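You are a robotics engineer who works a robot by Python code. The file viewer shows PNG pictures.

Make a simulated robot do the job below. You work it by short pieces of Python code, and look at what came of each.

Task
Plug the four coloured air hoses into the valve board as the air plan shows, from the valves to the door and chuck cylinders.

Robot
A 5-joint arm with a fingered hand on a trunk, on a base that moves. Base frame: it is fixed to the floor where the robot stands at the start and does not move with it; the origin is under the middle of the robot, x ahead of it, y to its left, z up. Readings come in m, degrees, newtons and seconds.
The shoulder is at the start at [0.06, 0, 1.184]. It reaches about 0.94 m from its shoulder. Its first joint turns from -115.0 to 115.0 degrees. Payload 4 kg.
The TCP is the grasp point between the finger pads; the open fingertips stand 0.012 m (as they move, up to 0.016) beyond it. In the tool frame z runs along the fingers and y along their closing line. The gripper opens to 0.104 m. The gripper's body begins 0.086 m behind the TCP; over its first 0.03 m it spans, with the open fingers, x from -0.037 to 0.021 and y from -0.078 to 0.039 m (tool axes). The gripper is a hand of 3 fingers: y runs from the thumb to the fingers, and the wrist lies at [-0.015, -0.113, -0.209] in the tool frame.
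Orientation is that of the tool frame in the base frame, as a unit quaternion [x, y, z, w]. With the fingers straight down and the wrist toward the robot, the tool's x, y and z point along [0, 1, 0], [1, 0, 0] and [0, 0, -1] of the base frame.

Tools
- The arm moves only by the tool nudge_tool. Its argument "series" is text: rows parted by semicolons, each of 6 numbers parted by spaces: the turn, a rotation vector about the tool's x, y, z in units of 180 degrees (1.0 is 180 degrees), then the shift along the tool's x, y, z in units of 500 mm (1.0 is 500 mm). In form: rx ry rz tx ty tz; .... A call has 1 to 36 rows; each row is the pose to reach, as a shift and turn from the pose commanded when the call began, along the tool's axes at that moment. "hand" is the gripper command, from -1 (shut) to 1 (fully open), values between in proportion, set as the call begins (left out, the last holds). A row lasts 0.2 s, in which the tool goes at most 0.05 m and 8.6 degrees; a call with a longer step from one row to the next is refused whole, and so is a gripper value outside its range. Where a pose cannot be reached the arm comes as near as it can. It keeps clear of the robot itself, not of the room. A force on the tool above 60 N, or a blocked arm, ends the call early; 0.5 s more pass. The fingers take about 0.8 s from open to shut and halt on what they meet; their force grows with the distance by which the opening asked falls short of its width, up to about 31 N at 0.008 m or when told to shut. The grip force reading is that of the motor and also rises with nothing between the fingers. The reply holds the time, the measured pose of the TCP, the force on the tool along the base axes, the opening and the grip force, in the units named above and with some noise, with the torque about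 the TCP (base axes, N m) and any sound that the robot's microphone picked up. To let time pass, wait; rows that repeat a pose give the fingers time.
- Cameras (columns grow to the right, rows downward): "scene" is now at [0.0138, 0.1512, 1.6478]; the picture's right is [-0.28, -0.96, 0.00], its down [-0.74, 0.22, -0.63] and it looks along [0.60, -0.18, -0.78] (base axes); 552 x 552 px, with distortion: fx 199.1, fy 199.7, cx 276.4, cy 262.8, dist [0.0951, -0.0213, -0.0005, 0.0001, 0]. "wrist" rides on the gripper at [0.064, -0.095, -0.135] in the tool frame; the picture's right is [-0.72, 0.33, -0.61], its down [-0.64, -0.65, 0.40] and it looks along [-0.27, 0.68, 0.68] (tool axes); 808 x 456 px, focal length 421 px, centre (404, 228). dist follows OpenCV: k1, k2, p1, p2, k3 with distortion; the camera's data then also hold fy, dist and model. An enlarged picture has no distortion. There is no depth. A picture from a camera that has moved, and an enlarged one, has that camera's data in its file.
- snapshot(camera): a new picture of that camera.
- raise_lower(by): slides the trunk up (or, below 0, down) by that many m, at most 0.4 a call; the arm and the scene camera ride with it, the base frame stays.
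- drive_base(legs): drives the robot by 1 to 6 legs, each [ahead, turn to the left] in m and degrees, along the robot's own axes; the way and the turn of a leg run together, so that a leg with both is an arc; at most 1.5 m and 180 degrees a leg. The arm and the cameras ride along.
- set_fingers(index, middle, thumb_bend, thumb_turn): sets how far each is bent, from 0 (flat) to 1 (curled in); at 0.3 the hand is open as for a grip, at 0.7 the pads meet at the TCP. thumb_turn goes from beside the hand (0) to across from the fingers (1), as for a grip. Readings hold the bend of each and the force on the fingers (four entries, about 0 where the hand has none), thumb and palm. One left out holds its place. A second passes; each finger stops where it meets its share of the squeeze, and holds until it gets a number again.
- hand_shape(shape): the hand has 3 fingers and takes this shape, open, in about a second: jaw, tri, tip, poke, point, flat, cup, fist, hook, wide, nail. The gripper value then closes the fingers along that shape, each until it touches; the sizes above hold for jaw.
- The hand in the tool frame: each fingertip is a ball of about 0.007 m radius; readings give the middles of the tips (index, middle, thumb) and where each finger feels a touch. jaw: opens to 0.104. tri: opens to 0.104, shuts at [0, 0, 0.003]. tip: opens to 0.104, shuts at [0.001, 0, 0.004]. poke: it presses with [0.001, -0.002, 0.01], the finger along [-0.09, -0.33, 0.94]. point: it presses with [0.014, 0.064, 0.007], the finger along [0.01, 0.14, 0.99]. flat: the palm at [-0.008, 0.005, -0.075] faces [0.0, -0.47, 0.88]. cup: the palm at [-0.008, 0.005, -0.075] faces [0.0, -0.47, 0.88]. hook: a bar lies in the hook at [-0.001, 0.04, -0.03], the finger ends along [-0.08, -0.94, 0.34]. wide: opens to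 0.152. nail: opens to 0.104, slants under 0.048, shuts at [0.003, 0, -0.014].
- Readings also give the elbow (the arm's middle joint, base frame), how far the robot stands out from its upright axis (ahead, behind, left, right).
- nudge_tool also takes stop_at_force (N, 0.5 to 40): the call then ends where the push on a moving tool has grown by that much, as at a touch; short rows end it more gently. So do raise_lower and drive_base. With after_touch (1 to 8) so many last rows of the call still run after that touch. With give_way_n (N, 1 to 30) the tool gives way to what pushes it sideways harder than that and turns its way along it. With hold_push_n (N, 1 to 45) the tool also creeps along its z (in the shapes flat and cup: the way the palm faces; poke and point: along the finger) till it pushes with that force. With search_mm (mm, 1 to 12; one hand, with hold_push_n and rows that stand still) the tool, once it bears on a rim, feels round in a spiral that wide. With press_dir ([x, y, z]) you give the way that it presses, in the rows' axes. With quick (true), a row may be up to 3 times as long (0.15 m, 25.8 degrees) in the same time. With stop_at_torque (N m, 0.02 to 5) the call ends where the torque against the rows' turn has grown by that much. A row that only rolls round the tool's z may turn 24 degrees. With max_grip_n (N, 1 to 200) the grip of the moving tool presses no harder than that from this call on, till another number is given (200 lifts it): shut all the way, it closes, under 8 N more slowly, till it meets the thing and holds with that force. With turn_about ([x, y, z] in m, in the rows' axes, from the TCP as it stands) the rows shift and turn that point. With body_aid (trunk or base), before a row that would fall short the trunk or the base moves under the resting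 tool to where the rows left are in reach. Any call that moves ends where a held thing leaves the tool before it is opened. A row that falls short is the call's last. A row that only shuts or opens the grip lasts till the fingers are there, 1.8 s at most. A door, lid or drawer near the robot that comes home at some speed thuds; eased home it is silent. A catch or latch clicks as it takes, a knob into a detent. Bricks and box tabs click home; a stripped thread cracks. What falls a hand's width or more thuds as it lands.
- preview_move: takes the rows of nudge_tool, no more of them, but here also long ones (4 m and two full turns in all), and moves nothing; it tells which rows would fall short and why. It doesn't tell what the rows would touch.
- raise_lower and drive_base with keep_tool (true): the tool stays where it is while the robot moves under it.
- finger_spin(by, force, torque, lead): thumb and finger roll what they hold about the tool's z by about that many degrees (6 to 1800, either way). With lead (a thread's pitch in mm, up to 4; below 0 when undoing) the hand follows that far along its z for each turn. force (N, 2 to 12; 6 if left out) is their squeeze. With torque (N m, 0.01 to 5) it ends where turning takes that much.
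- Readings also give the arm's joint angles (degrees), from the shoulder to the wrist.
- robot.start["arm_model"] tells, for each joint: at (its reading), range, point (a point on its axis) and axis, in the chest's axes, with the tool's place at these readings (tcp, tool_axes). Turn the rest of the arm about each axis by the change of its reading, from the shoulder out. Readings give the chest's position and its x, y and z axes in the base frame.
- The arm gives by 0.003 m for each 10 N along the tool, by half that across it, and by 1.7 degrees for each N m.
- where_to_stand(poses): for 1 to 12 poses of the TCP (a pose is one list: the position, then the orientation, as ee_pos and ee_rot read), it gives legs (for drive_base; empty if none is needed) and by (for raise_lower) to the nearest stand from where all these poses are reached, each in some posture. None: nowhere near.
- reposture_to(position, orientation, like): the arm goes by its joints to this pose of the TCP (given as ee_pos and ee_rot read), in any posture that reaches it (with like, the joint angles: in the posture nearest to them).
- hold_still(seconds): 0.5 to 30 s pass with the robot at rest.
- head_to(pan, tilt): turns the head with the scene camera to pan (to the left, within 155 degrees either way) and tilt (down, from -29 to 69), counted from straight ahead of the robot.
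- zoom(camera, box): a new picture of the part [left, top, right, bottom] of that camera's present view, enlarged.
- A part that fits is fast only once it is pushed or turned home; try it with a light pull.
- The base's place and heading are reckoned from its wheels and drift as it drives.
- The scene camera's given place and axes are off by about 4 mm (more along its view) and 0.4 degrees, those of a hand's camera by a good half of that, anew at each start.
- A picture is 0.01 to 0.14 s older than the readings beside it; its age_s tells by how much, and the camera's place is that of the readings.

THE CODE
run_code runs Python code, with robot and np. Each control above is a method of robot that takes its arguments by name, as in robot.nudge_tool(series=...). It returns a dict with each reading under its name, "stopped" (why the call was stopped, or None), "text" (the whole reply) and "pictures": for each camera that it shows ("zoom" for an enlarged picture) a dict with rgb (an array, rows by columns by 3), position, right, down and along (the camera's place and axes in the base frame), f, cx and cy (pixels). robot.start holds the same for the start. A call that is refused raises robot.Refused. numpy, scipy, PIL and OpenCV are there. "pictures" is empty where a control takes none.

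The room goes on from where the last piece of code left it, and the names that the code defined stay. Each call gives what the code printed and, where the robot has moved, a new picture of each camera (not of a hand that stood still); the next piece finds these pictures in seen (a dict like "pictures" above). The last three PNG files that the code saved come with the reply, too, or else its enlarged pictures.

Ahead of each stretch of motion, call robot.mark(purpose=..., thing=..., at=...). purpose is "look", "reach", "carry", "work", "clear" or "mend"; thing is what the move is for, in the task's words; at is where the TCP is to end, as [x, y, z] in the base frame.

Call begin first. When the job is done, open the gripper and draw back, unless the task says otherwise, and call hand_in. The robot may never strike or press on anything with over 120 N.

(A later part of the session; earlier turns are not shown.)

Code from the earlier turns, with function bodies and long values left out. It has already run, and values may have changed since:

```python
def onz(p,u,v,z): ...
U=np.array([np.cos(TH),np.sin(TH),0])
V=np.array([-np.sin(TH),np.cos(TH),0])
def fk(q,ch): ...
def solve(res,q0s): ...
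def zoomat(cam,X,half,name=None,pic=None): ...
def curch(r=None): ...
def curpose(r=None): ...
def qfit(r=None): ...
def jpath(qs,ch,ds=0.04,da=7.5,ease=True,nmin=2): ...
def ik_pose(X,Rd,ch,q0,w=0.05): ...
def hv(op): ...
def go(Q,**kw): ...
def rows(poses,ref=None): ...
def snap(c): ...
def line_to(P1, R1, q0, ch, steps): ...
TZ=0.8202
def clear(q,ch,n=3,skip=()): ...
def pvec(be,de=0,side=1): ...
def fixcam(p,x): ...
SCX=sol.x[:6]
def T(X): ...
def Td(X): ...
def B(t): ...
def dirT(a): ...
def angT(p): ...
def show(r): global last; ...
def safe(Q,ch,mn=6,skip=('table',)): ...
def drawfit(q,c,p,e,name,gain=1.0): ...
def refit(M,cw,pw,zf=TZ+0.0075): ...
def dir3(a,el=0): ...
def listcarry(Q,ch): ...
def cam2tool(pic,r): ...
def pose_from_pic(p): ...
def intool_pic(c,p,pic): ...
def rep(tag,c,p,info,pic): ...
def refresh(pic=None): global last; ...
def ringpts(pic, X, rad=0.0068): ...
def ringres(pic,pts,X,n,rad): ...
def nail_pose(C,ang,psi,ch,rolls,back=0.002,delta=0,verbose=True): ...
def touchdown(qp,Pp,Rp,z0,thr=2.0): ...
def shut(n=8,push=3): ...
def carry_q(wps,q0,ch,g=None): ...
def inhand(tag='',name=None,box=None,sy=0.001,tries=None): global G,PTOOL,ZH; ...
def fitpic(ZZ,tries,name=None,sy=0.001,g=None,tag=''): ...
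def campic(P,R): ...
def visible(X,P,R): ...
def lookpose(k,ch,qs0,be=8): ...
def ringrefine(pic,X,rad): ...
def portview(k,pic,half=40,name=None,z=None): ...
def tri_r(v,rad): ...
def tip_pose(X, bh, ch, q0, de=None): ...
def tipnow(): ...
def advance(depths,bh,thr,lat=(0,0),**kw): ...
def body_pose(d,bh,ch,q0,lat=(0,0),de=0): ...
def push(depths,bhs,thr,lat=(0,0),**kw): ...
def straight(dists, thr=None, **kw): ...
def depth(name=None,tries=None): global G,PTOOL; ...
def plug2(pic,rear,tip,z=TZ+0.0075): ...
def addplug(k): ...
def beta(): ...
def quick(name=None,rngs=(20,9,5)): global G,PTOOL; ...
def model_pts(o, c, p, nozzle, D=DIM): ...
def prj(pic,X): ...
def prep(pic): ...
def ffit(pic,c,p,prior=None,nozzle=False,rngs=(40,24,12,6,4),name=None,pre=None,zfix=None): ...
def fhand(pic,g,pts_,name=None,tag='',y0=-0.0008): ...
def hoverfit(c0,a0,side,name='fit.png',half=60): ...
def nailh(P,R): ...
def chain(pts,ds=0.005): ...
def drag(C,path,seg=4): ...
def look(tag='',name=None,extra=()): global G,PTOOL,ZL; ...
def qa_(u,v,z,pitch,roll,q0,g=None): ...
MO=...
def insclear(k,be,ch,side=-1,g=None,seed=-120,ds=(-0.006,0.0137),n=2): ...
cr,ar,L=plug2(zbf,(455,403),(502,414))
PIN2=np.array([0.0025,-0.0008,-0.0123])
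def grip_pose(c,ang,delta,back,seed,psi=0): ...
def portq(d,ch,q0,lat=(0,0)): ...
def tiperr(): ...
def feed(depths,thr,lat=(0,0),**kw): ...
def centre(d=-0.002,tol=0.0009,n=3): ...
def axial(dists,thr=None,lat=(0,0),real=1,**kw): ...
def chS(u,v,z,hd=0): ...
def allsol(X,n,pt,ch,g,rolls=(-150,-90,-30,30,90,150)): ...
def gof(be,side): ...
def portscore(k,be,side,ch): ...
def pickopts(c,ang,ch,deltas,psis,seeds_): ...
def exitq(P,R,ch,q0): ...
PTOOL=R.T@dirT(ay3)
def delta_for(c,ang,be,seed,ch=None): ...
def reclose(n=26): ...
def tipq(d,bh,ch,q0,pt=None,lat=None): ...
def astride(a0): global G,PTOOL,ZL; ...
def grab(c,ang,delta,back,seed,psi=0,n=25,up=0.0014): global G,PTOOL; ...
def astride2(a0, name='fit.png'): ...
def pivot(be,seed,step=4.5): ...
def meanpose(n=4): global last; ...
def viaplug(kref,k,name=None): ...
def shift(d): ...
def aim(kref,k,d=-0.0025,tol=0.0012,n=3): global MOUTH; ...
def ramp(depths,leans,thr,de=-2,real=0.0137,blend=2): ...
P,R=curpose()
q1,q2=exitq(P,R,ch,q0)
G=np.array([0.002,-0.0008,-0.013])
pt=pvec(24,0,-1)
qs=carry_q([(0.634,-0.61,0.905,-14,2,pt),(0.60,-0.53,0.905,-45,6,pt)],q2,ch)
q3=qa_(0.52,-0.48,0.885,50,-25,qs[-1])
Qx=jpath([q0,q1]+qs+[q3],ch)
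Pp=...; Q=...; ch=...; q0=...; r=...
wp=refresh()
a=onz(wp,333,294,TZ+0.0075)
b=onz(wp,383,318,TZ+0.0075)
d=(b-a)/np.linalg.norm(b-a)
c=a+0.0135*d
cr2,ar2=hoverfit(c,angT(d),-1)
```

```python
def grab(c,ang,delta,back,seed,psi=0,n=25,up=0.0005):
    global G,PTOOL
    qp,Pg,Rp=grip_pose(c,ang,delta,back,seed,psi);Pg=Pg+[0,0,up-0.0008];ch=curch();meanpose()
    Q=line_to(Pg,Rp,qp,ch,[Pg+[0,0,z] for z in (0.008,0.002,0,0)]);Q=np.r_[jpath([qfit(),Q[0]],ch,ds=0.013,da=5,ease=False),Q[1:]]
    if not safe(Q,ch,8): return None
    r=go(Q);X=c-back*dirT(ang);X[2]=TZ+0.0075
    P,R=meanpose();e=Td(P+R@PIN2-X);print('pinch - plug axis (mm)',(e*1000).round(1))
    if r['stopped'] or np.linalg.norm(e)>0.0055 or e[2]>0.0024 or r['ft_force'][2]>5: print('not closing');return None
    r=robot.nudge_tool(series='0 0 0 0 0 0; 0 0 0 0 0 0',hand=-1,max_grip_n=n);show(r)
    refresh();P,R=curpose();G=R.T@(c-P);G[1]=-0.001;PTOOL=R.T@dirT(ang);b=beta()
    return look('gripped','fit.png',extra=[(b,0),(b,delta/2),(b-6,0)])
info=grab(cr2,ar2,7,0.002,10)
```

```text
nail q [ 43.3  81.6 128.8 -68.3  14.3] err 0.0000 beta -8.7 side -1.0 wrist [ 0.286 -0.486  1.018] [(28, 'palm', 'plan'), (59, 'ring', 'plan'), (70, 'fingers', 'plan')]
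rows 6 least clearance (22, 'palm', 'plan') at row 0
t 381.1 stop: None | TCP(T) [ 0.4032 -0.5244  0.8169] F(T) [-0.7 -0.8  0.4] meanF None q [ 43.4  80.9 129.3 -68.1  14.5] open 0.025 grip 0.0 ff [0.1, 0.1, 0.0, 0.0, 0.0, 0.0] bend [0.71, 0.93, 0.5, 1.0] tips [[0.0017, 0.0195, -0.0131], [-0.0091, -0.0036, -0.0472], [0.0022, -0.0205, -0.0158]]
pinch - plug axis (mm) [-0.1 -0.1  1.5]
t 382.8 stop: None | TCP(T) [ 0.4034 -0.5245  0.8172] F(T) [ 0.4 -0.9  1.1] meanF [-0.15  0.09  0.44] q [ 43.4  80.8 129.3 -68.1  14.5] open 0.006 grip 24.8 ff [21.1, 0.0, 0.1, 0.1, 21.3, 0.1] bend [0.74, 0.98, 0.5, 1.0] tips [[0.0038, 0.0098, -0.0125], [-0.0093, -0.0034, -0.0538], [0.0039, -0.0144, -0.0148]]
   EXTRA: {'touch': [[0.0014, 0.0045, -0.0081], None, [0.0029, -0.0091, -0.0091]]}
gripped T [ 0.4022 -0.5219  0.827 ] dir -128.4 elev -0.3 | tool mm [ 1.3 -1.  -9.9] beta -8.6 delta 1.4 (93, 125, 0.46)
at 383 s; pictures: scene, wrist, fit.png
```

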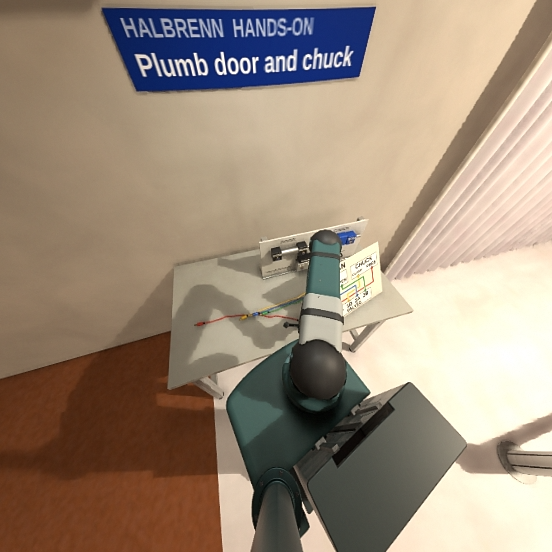

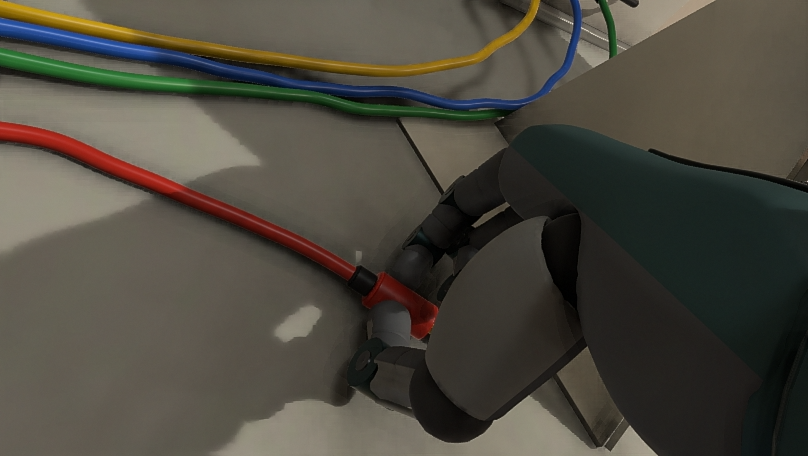

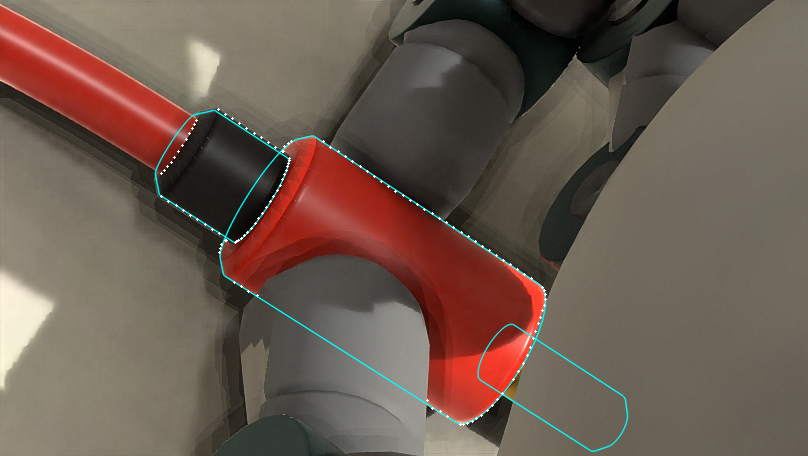

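```python
refresh();P,R=curpose();ch=curch();q=qfit();X0=P+R@PIN2;Q=[q]
for f,b in ((0.25,4),(0.5,16),(0.75,28),(1,38)):
    X=X0+f*(0.035*U-0.004*V);q=solve(lambda q:(lambda P,R:np.r_[(P+R@PIN2-X)*10,(R@pvec(b,0,-1))[2],R[2,1]])(*fk(q,ch)[:2]),[q])[0];Q.append(q)
P1,R1,_=fk(q,ch);print(q.round(0),angT(R1@pvec(38,0,-1)),clear(q,ch,3))
Q=jpath(Q,ch,ds=0.01,da=7)
robot.mark(purpose='carry',thing='red hose plug (turn it on the table toward the board)',at=P1.tolist())
if safe(Q,ch,10):
    r=go(Q);r=robot.nudge_tool(series='0 0 0 0 0 0; 0 0 0 0 0 0',hand=hv(0.032));show(r);astride2(-82)
```

```text
[ 35.  85. 125. -82. -52.] -70.80406413320372 [(3, 'fingers', 'table'), (37, 'palm', 'table'), (55, 'cam', 'table')]
rows 13 least clearance (29, 'palm', 'plan') at row 0
t 385.9 stop: None | TCP(T) [ 0.4416 -0.5329  0.8227] F(T) [-0.5  1.4  6.8] meanF None q [ 35.2  85.1 125.5 -81.4 -52.3] open 0.0061 grip 24.8 ff [30.2, 0.1, 0.0, 0.0, 30.9, 0.1] bend [0.74, 1.0, 0.5, 1.0] tips [[0.0038, 0.0098, -0.0125], [-0.0092, -0.0017, -0.059], [0.003, -0.0129, -0.0159]]
   EXTRA: {'touch': [[0.0013, 0.0046, -0.0094], None, [0.0018, -0.0083, -0.0121]]}
t 388.1 stop: None | TCP(T) [ 0.4407 -0.5336  0.8235] F(T) [0. 0. 0.] meanF [ 0.02 -0.33  0.29] q [ 35.   85.  125.7 -81.5 -52.2] open 0.0334 grip 0.0 ff [0.0, 0.1, 0.1, 0.0, 0.1, 0.0] bend [0.69, 0.94, 0.49, 1.0] tips [[0.0008, 0.0245, -0.0129], [-0.0085, -0.0037, -0.049], [0.0003, -0.0253, -0.0152]]
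astride T [ 0.4344 -0.5343  0.8276] dir -99.6 elev -0.1 | tool mm [-1.9 -6.6 -2.5] beta 38.0 delta -29.1 (79, 101, 0.68)
pinch above axis (mm) 5.0
axis at the pads: y -3.1 z -6.3, s -7.2
at 388 s; pictures: scene, wrist, fit.png
```

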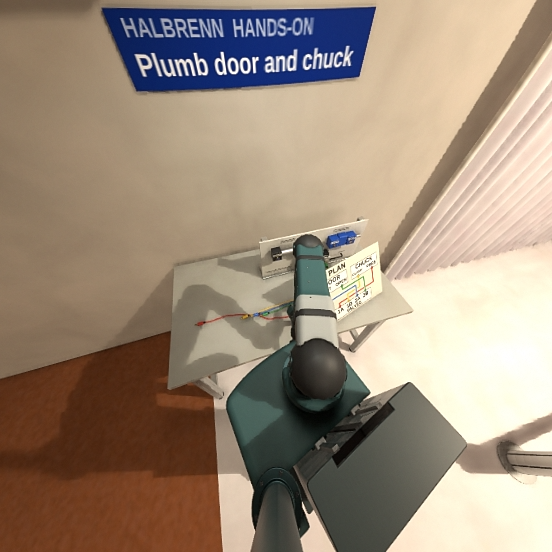

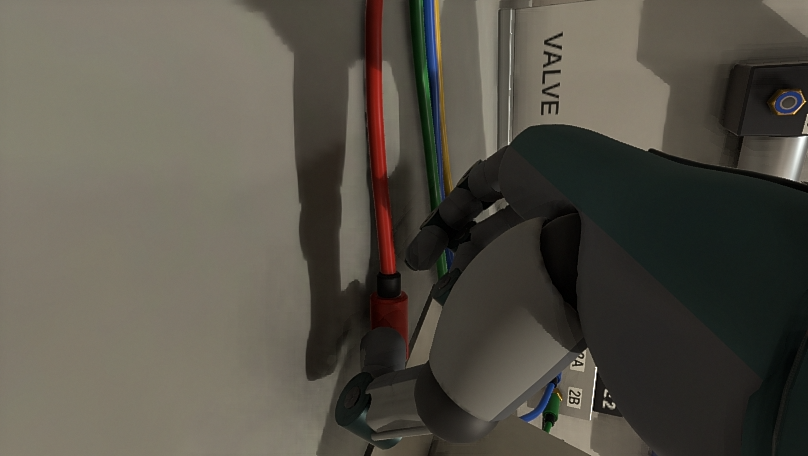

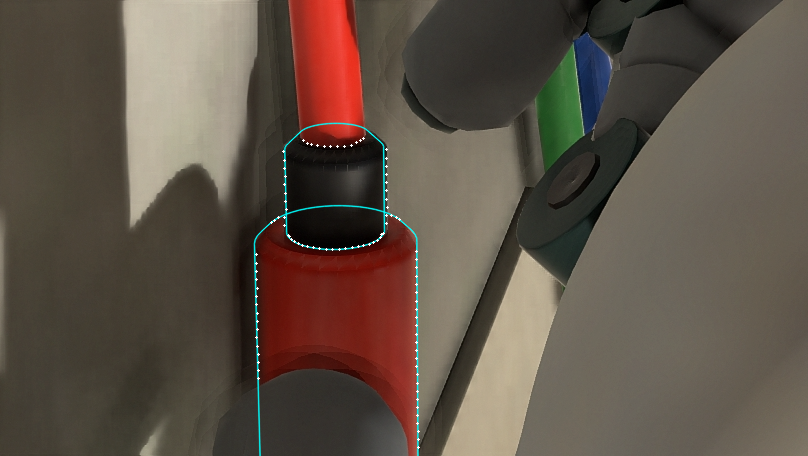

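```python
P,R=curpose();cr3=P+R@G;cr3[2]=TZ+0.0075;ar3=angT(R@PTOOL)
ch=curch();qp,Pg,Rp=grip_pose(cr3,ar3,4.5,0.002,-15);Pg=Pg+[0,0,-0.0012];qp=ik_pose(Pg,Rp,ch,qp);meanpose()
qa=ik_pose(Pg+[0,0,0.003],Rp,ch,qp)
Q=np.vstack([jpath([qfit(),qa],ch,ds=0.01,da=7),[qp,qp]])
r=go(Q);P,R=meanpose();e=Td(P+R@PIN2-(cr3-0.002*dirT(ar3)));print('pinch - plug axis (mm)',(e*1000).round(1));astride2(ar3)
if abs(e[2])<0.002 and np.hypot(e[0],e[1])<0.004:
    r=robot.nudge_tool(series='0 0 0 0 0 0; 0 0 0 0 0 0',hand=-1,max_grip_n=25);show(r)
    look('gripped','fit2.png',extra=[(beta(),0)])
```

```text
nail q [ 40.2  77.9 125.1 -60.8 -13.7] err 0.0000 beta 8.3 side -1.0 wrist [ 0.328 -0.494  1.023] [(37, 'ring', 'plan'), (47, 'block', 'plan'), (49, 'palm', 'plan')]
t 390.5 stop: None | TCP(T) [ 0.4359 -0.54    0.8142] F(T) [-0.  -0.1  2.2] meanF None q [ 40.4  77.8 124.6 -60.1 -13.8] open 0.0325 grip 0.0 ff [2.6, 0.0, 0.0, 0.0, 0.0, 0.1] bend [0.7, 0.93, 0.5, 1.0] tips [[0.0019, 0.0226, -0.0141], [-0.0085, -0.0037, -0.049], [0.0029, -0.0237, -0.0149]]
   EXTRA: {'touch': [[0.0049, 0.0183, -0.0075], None, None]}
pinch - plug axis (mm) [ 1.  -2.  -1.9]
astride T [ 0.4351 -0.5336  0.8279] dir -99.8 elev -0.8 | tool mm [  2.6  -1.7 -14.5] beta 9.2 delta 4.5 (129, 143, 0.45)
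pinch above axis (mm) -1.9
axis at the pads: y -1.7 z -14.6, s -0.4
t 392.0 stop: None | TCP(T) [ 0.4362 -0.5401  0.8132] F(T) [-0.1 -0.6  2.1] meanF [ 0.83 -0.39  3.1 ] q [ 40.4  77.8 124.5 -60.  -13.8] open 0.0106 grip 22.9 ff [22.2, 0.1, 0.1, 0.0, 19.5, 0.0] bend [0.75, 0.95, 0.5, 1.0] tips [[0.0035, 0.0108, -0.0155], [-0.0088, -0.0045, -0.0506], [0.0036, -0.0121, -0.0167]]
   EXTRA: {'touch': [[0.0041, 0.0067, -0.0142], None, [0.0026, -0.0082, -0.0174]]}
gripped T [ 0.4365 -0.5334  0.8289] dir -100.0 elev -0.4 | tool mm [  2.9  -0.4 -16.1] beta 8.8 delta 4.2 (97, 109, 0.5)
at 392 s; pictures: scene, wrist, fit.png, fit2.png
```

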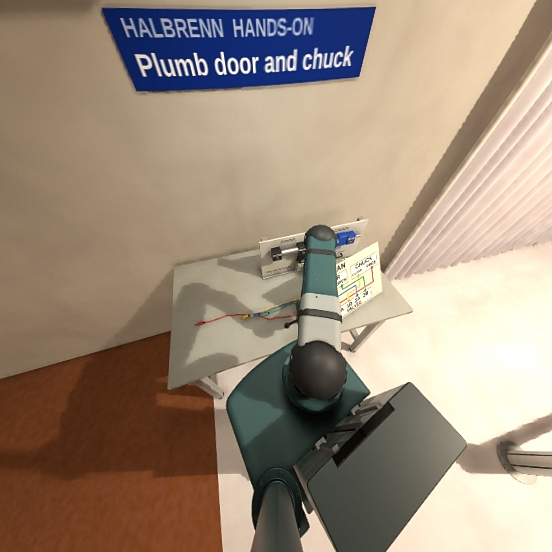

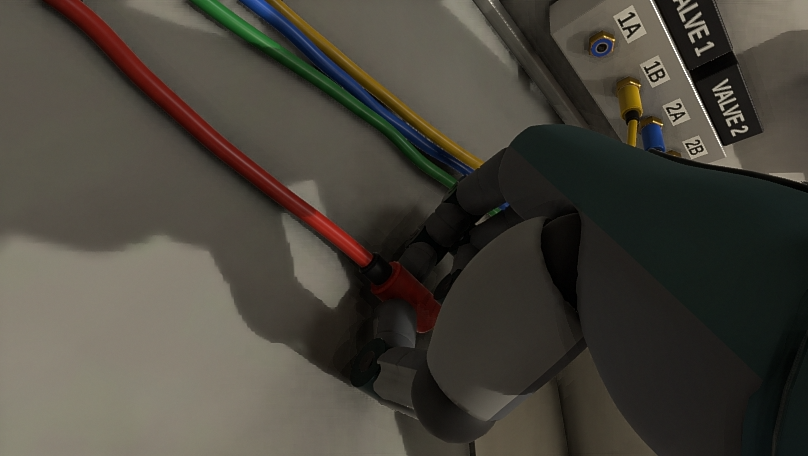

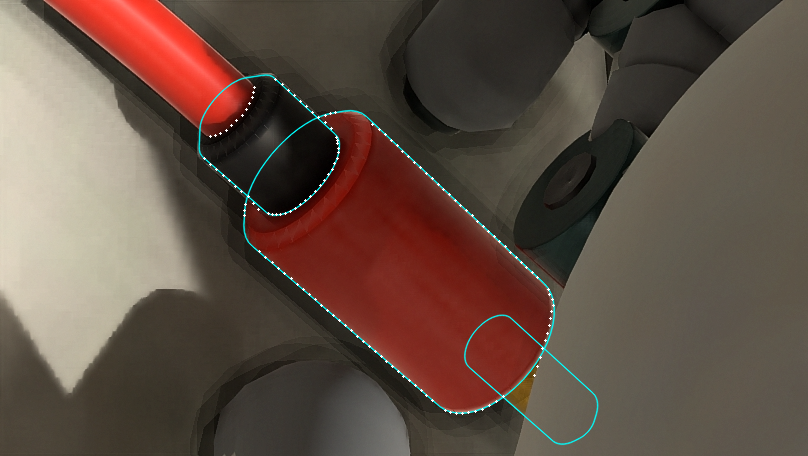

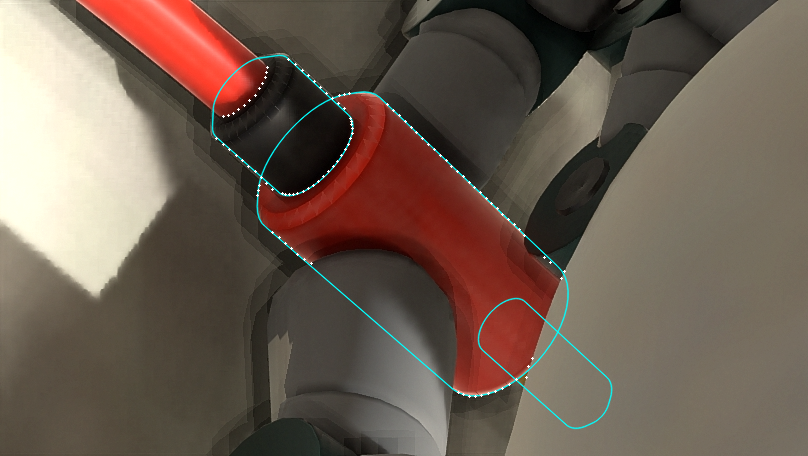

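```python
MOUTH=MO['1A'];ch=curch();q0=qfit();P,R=curpose()
robot.mark(purpose='carry',thing='red hose to valve port 1A',at=(MOUTH-0.03*U).tolist())
r=go(line_to(P,R,q0,ch,[P+[0,0,z]-z*0.4*U for z in (0.004,0.012,0.022)]));info=look('lifted','fit.png')
q0=qfit();q1=qa_(0.385,-0.505,0.90,58,-10,q0);q2=qa_(0.355,-0.475,0.98,70,-10,q1);q3=qa_(0.40,-0.45,1.035,70,-15,q2)
Q=jpath([q0,q1,q2,q3],ch,ds=0.03);listcarry(Q[::2],ch)
```

```text
t 393.1 stop: None | TCP(T) [ 0.4276 -0.5396  0.8336] F(T) [1.  0.9 0.6] meanF None q [ 40.9  74.6 128.8 -61.  -14.3] open 0.0086 grip 11.3 ff [11.2, 0.0, 0.0, 0.1, 11.2, 0.1] bend [0.74, 1.0, 0.5, 1.0] tips [[0.0025, 0.011, -0.0135], [-0.0089, -0.0034, -0.0595], [0.0032, -0.0131, -0.0149]]
   EXTRA: {'touch': [[0.0028, 0.0073, -0.0131], None, [0.0032, -0.008, -0.015]]}
lifted T [ 0.427  -0.5332  0.8478] dir -101.8 elev 0.3 | tool mm [  3.   -0.4 -14.2] beta 8.3 delta 2.5 (96, 121, 0.69)
IK miss 0.1503985176851056
IK miss 0.07618688299453366
[ 41.  74. 131. -61. -14.] plug [ 0.418 -0.528  0.854] dir -102 el -0 tip u 0.412 [(26, 'fingers', 'table'), (43, 'palm', 'plan')]
[ 40.  68. 140. -60. -10.] plug [ 0.386 -0.507  0.887] dir -105 el -3 tip u 0.379 [(48, 'palm', 'plan'), (59, 'fingers', 'table')]
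[ 39.  56. 145. -46. -10.] plug [ 0.375 -0.495  0.93 ] dir -104 el -4 tip u 0.369 [(51, 'palm', 'plan'), (67, 'fingers', 'plan')]
[ 37.  46. 147. -28. -10.] plug [ 0.358 -0.48   0.961] dir -103 el -6 tip u 0.352 [(65, 'palm', 'plan'), (84, 'fingers', 'plan')]
[ 32.  34. 147. -16. -13.] plug [ 0.384 -0.466  1.01 ] dir -96 el -6 tip u 0.381 [(76, 'palm', 'plan'), (93, 'fingers', 'plan')]
[ 28.  29. 147. -13. -15.] plug [ 0.404 -0.451  1.034] dir -89 el -4 tip u 0.404 [(92, 'palm', 'plan'), (105, 'fingers', 'plan')]
at 393 s; pictures: scene, wrist, fit.png
```

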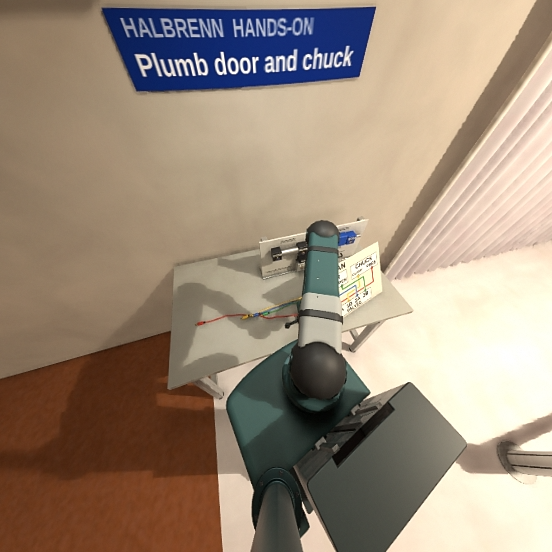

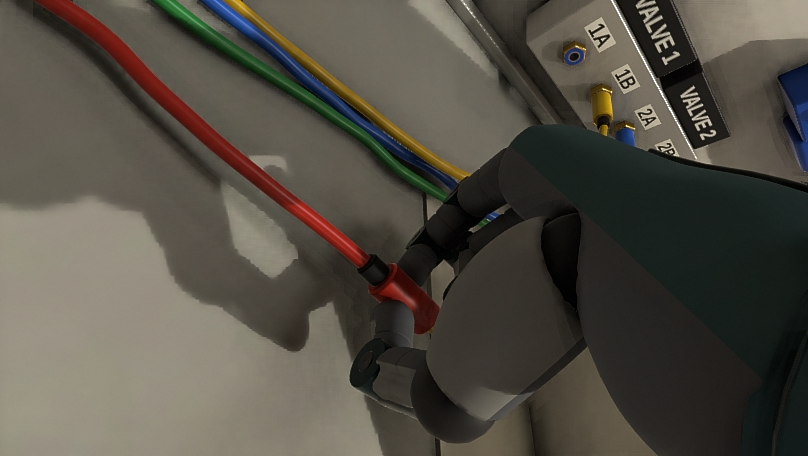

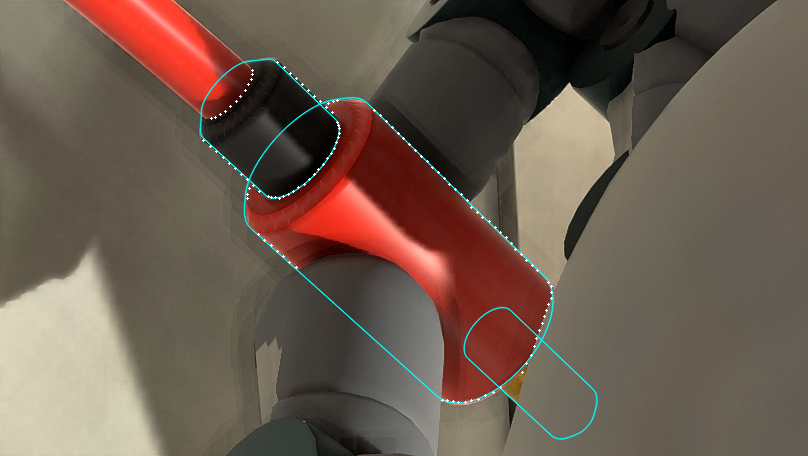

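```python
r=robot.nudge_tool(series='0 0 0 0 0 0; 0 0 0 0 0 0',hand=hv(0.0045),max_grip_n=25);show(r);look('reset','fit.png')
```

```text
t 395.2 stop: None | TCP(T) [ 0.4275 -0.5396  0.8337] F(T) [ 0.4  0.6 -0.6] meanF [ 0.17 -0.12 -0.22] q [ 40.9  74.6 128.8 -61.  -14.3] open 0.0087 grip 7.0 ff [8.0, 0.1, 0.0, 0.0, 8.2, 0.0] bend [0.74, 1.0, 0.5, 1.0] tips [[0.0038, 0.0103, -0.0135], [-0.0089, -0.0026, -0.0576], [0.0026, -0.0139, -0.0134]]
   EXTRA: {'touch': [[0.0037, 0.0056, -0.013], None, [0.0024, -0.0093, -0.0142]]}
reset T [ 0.4266 -0.5333  0.8471] dir -100.8 elev 0.9 | tool mm [  2.8  -0.7 -13.2] beta 7.7 delta 3.5 (103, 121, 0.59)
at 395 s; pictures: scene, wrist, fit.png
```

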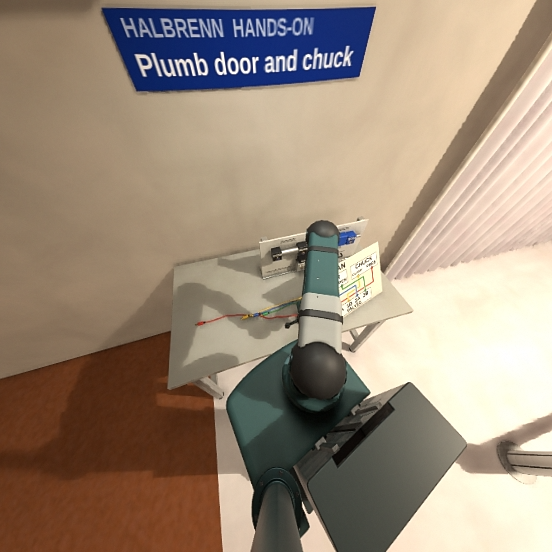

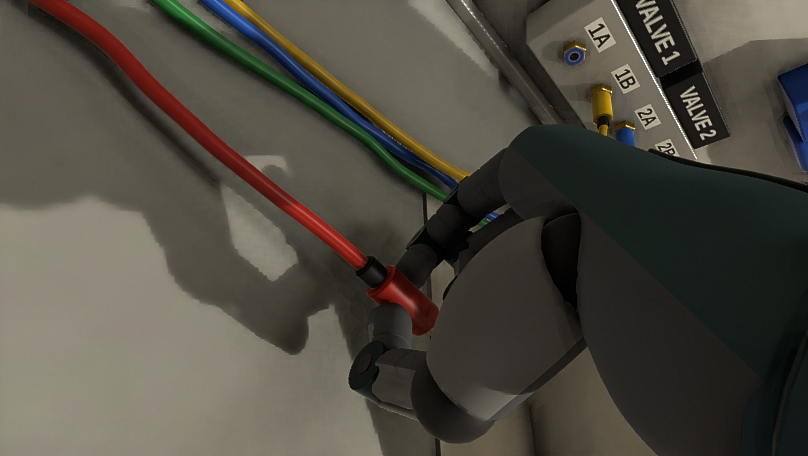

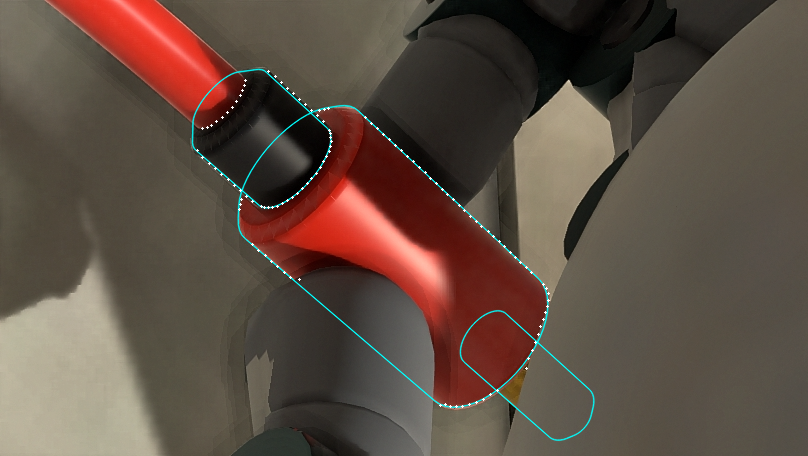

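```python
r=robot.nudge_tool(series='0 0 0 0 0 0; 0 0 0 0 0 0',hand=-1,max_grip_n=25);show(r);look('shut')
```

```text
t 396.0 stop: None | TCP(T) [ 0.4275 -0.5396  0.8337] F(T) [-0.4 -0.8  0.4] meanF [ 0.19 -0.07 -0.26] q [ 40.9  74.6 128.8 -61.  -14.3] open 0.0088 grip 11.2 ff [9.5, 0.0, 0.1, 0.1, 9.5, 0.0] bend [0.74, 1.0, 0.5, 1.0] tips [[0.0023, 0.0099, -0.0132], [-0.0089, -0.0026, -0.0576], [0.0026, -0.0143, -0.0143]]
   EXTRA: {'touch': [[0.0035, 0.0065, -0.0128], None, [0.0028, -0.0089, -0.0134]]}
shut T [ 0.4266 -0.5336  0.847 ] dir -100.9 elev 1.5 | tool mm [  2.5  -0.6 -13.1] beta 7.1 delta 3.3 (102, 121, 0.54)
at 396 s; pictures: scene, wrist, 652_zoom.png
```

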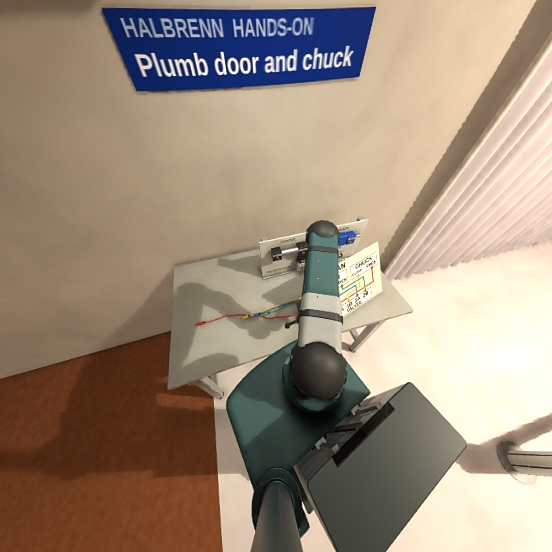

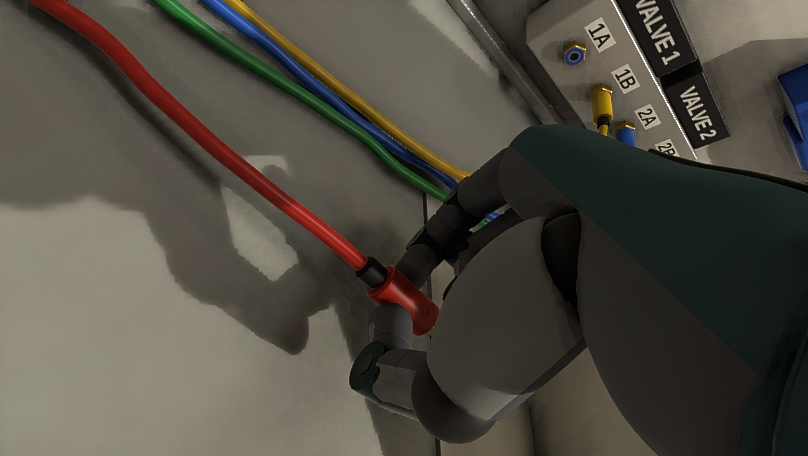

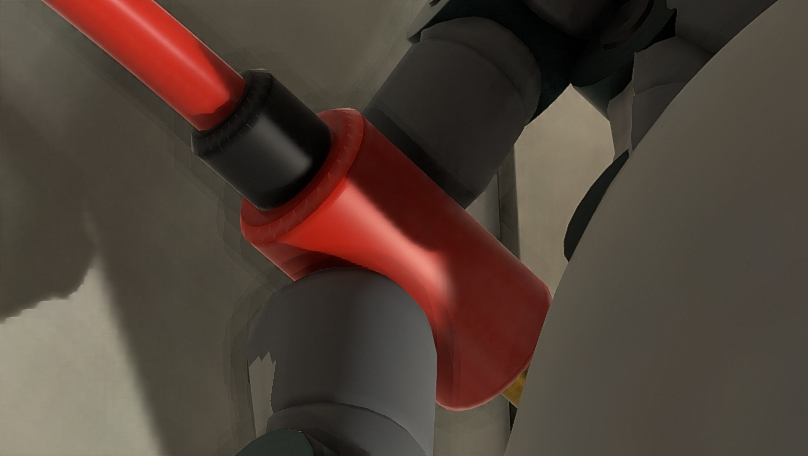

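```python
robot.mark(purpose='mend',thing='red hose plug (fresh, firm grip)',at=(curpose()[0]-[0,0,0.018]).tolist())
P,R=meanpose();ch=curch();q0=qfit();c=P+R@G;c[2]=TZ+0.0075
r=go(line_to(P,R,q0,ch,[P-[0,0,z] for z in (0.007,0.013,0.0165)]))
r=robot.nudge_tool(series='0 0 0 0 0 0',hand=hv(0.025));show(r)
astride2(-101);P,R=meanpose();c=P+R@G;c[2]=TZ+0.0075;a0=angT(R@PTOOL)
qp,Pg,Rp=grip_pose(c,a0,8,0.002,-10);print('pinch now above axis',((P+R@PIN2)[2]-c[2])*1000,'move',Td(Pg-P)*1000)
```

```text
t 397.1 stop: None | TCP(T) [ 0.4262 -0.541   0.8164] F(T) [-0.1 -0.4 -0.7] meanF None q [ 41.   77.6 126.1 -61.3 -14.4] open 0.0088 grip 11.3 ff [9.4, 0.0, 0.0, 0.1, 9.5, 0.0] bend [0.74, 1.0, 0.5, 1.0] tips [[0.0023, 0.0099, -0.0132], [-0.0089, -0.0026, -0.0576], [0.0014, -0.0139, -0.0144]]
   EXTRA: {'touch': [[0.0029, 0.006, -0.0135], None, [0.003, -0.0087, -0.0142]]}
t 398.3 stop: None | TCP(T) [ 0.4262 -0.5409  0.8164] F(T) [ 0.4 -0.8 -0.4] meanF [-0.12  0.1  -0.1 ] q [ 41.   77.6 126.1 -61.3 -14.4] open 0.0255 grip 0.1 ff [0.0, 0.0, 0.1, 0.0, 0.0, 0.0] bend [0.71, 0.94, 0.5, 1.0] tips [[0.0013, 0.0196, -0.013], [-0.0096, -0.0041, -0.0491], [0.0026, -0.0221, -0.0156]]
astride T [ 0.4263 -0.5334  0.8279] dir -105.3 elev -1.0 | tool mm [  2.8  -1.4 -11.2] beta 9.7 delta -0.9 (116, 125, 0.54)
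pinch above axis (mm) 1.3
axis at the pads: y -1.4 z -11.2, s -0.2
nail q [ 41.5  78.3 125.9 -61.3  -3.7] err 0.0000 beta 2.3 side -1.0 wrist [ 0.32  -0.496  1.023] [(38, 'palm', 'plan'), (38, 'ring', 'plan'), (51, 'block', 'plan')]
pinch now above axis 1.3465381243396024 move [-0.1176  3.5686 -0.9519]
at 398 s; pictures: scene, wrist, fit.png
```

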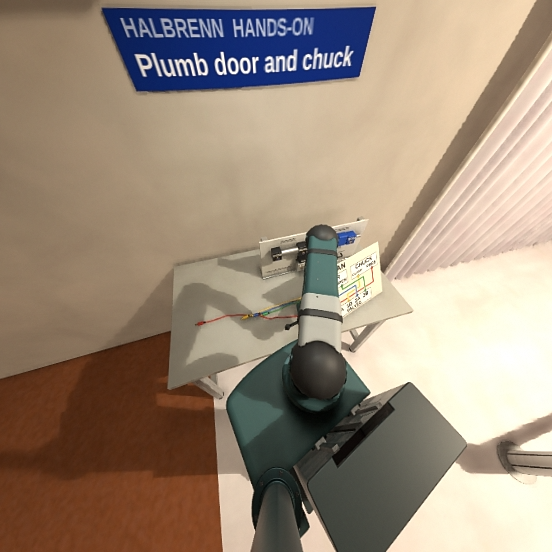

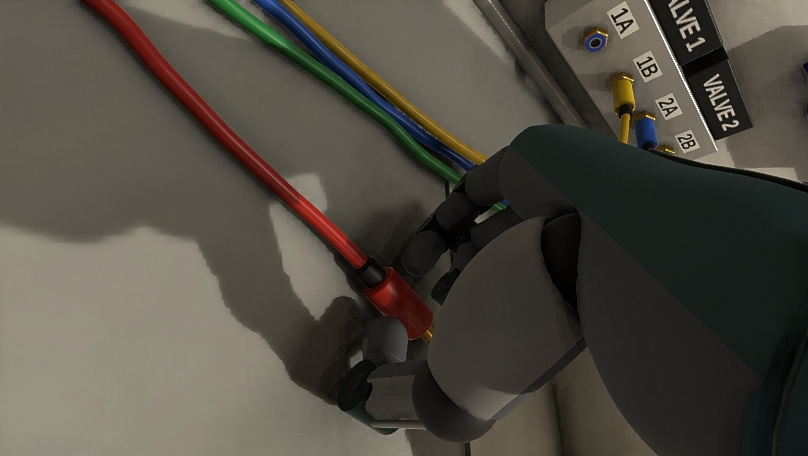

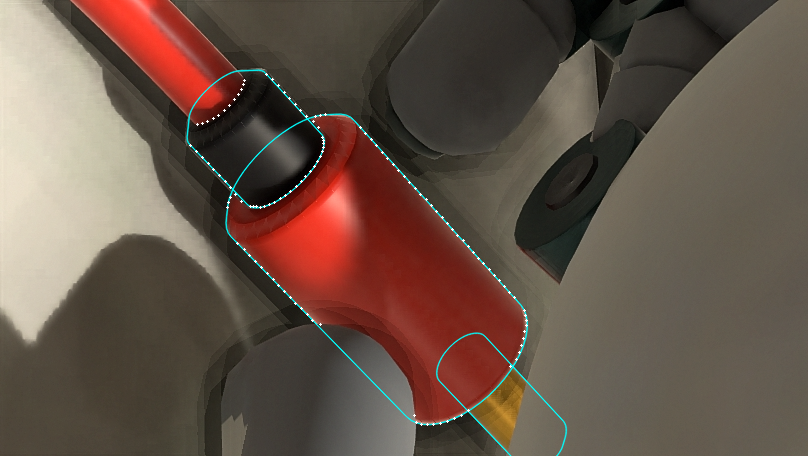

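```python
ch=curch();qp,Pg,Rp=grip_pose(c,a0,2.5,0.0015,-10);Pg=Pg+[0,0,-0.0007];qp=ik_pose(Pg,Rp,ch,qp);meanpose()
r=go(np.array([qp,qp]));astride2(a0)
s=(0.003-G[0])/PTOOL[0];zz_=(G+s*PTOOL)[2]
if -0.0139<zz_<-0.0112:
    r=robot.nudge_tool(series='0 0 0 0 0 0; 0 0 0 0 0 0',hand=-1,max_grip_n=25);show(r);look('gripped',extra=[(beta(),0)])
    if r['grasp_force']>20:
        q0=qfit();P,R=curpose();robot.mark(purpose='carry',thing='red hose to valve port 1A',at=(MOUTH-0.03*U).tolist())
        r=go(line_to(P,R,q0,ch,[P+[0,0,z]-z*0.4*U for z in (0.004,0.012,0.022)]));info=look('lifted','fit2.png')
```

```text
nail q [ 41.1  78.3 126.  -61.6 -10.1] err 0.0000 beta 6.1 side -1.0 wrist [ 0.321 -0.494  1.024] [(39, 'ring', 'plan'), (43, 'palm', 'plan'), (51, 'block', 'plan')]
t 399.0 stop: None | TCP(T) [ 0.4257 -0.5372  0.8155] F(T) [-0.5 -0.1 -0.8] meanF None q [ 41.2  77.9 126.2 -61.8 -10.1] open 0.0255 grip 0.1 ff [0.1, 0.1, 0.0, 0.0, 0.0, 0.0] bend [0.71, 0.93, 0.5, 1.0] tips [[0.0013, 0.0196, -0.013], [-0.0087, -0.0035, -0.0473], [0.0026, -0.0221, -0.0156]]
astride T [ 0.4259 -0.5349  0.8278] dir -105.2 elev -1.0 | tool mm [  1.3  -0.8 -12. ] beta 7.2 delta 2.7 (115, 133, 0.55)
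pinch above axis (mm) 0.3
axis at the pads: y -0.9 z -12.2, s -1.7
t 400.7 stop: None | TCP(T) [ 0.4258 -0.5371  0.8156] F(T) [ 0.4 -0.7  0.9] meanF [-0.09 -0.12  0.25] q [ 41.2  77.9 126.2 -61.8 -10.1] open 0.0074 grip 24.9 ff [22.0, 0.1, 0.0, 0.1, 21.7, 0.0] bend [0.74, 0.98, 0.5, 1.0] tips [[0.0034, 0.0102, -0.0128], [-0.0091, -0.0043, -0.0541], [0.0034, -0.0128, -0.0152]]
   EXTRA: {'touch': [[0.0009, 0.0063, -0.0099], None, [0.0018, -0.0081, -0.0129]]}
gripped T [ 0.4261 -0.5349  0.828 ] dir -106.7 elev 3.2 | tool mm [  1.2  -0.6 -12.1] beta 3.0 delta 1.1 (97, 112, 0.59)
t 401.9 stop: None | TCP(T) [ 0.4178 -0.5387  0.8389] F(T) [-0.1  0.3 -0.2] meanF None q [ 41.8  74.4 130.6 -62.8 -10.6] open 0.0074 grip 24.6 ff [22.1, 0.1, 0.0, 0.0, 21.9, 0.1] bend [0.74, 1.0, 0.5, 1.0] tips [[0.0034, 0.0102, -0.0128], [-0.0082, -0.0037, -0.0581], [0.0034, -0.0128, -0.0152]]
   EXTRA: {'touch': [[0.0011, 0.006, -0.0106], None, [0.0009, -0.0082, -0.0123]]}
lifted T [ 0.4178 -0.533   0.8511] dir -107.2 elev 4.5 | tool mm [  1.2  -0.5 -12. ] beta 1.9 delta 1.0 (97, 113, 0.65)
at 402 s; pictures: scene, wrist, fit.png, fit2.png
```

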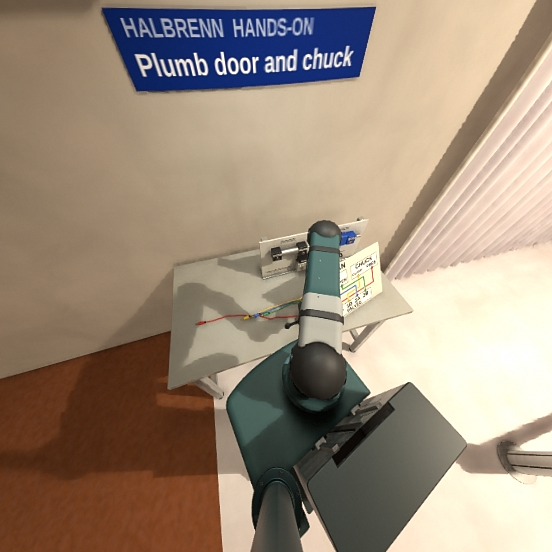

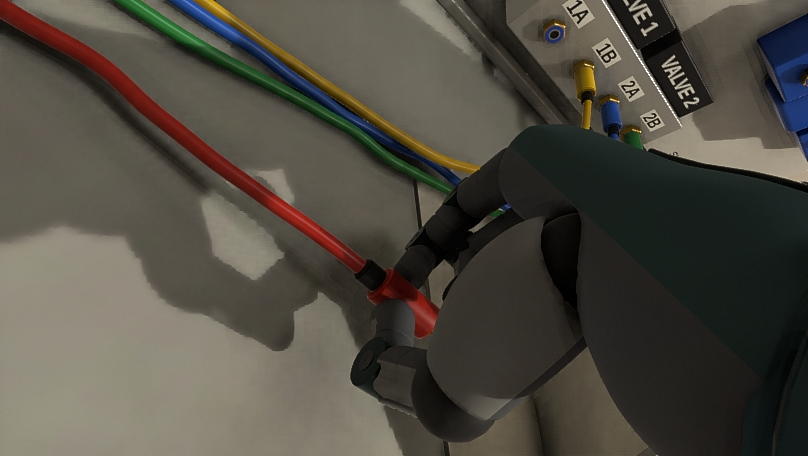

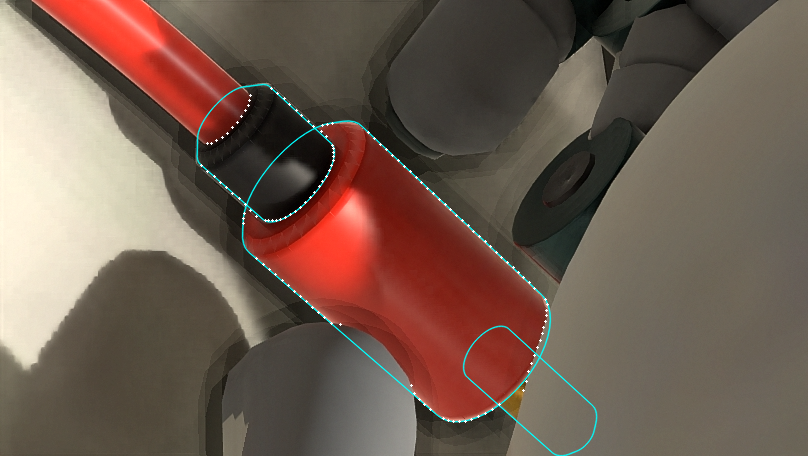

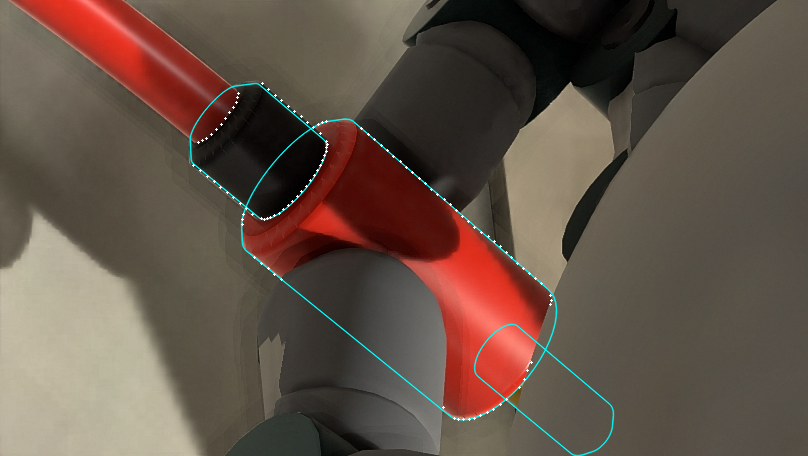

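```python
ch=curch();q0=qfit();q1=qa_(0.385,-0.51,0.895,64,-10,q0);q2=qa_(0.37,-0.495,0.95,80,-10,q1);q3=qa_(0.405,-0.475,1.025,88,-12,q2)
Q=jpath([q0,q1,q2,q3],ch,ds=0.03);listcarry(Q[::2],ch)
if safe(Q,ch,20):
    r=go(Q);look('high','fit.png',extra=[(-8,0)])
    sp=snap('scene');spf=fixcam(sp,SCX);zb=zoomat('scene',B([0.47,-0.25,0.828]),55,'zb.png',spf)
```

```text
[ 41.  72. 133. -61. -10.] plug [ 0.411 -0.529  0.859] dir -107 el 4 tip u 0.403 [(33, 'fingers', 'table'), (39, 'palm', 'plan')]
[ 41.  63. 139. -49. -10.] plug [ 0.385 -0.511  0.892] dir -106 el 2 tip u 0.378 [(41, 'palm', 'plan'), (60, 'fingers', 'plan')]
[ 40.  54. 140. -32. -10.] plug [ 0.38  -0.504  0.922] dir -105 el 1 tip u 0.373 [(40, 'palm', 'plan'), (60, 'fingers', 'plan')]
[ 39.  46. 140. -15. -10.] plug [ 0.37  -0.494  0.955] dir -104 el -1 tip u 0.363 [(46, 'palm', 'plan'), (67, 'fingers', 'plan')]
[ 35.  38. 138.   1. -11.] plug [ 0.388 -0.483  0.999] dir -99 el -1 tip u 0.384 [(51, 'palm', 'plan'), (71, 'ring', 'plan')]
[ 33.  34. 135.   9. -12.] plug [ 0.405 -0.475  1.025] dir -96 el -2 tip u 0.402 [(58, 'palm', 'plan'), (78, 'fingers', 'plan')]
rows 11 least clearance (38, 'palm', 'plan') at row 1
t 405.8 stop: None | TCP(T) [ 0.3995 -0.4784  1.0144] F(T) [ 0.6 -0.4 -0.6] meanF None q [ 32.8  33.8 134.6   9.9 -12.1] open 0.0069 grip 24.9 ff [22.0, 0.0, 0.0, 0.1, 21.3, 0.0] bend [0.74, 1.0, 0.5, 1.0] tips [[0.0034, 0.0102, -0.0128], [-0.0082, -0.0037, -0.0581], [0.0044, -0.0126, -0.0163]]
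   EXTRA: {'touch': [[0.0024, 0.0053, -0.0123], None, [0.0029, -0.0083, -0.0136]]}
high T [ 0.4055 -0.4763  1.0246] dir -94.0 elev 6.8 | tool mm [  1.1  -0.  -11.4] beta -6.2 delta -2.5 (81, 114, 0.6)
at 406 s; pictures: scene, wrist, fit.png, zb.png
```

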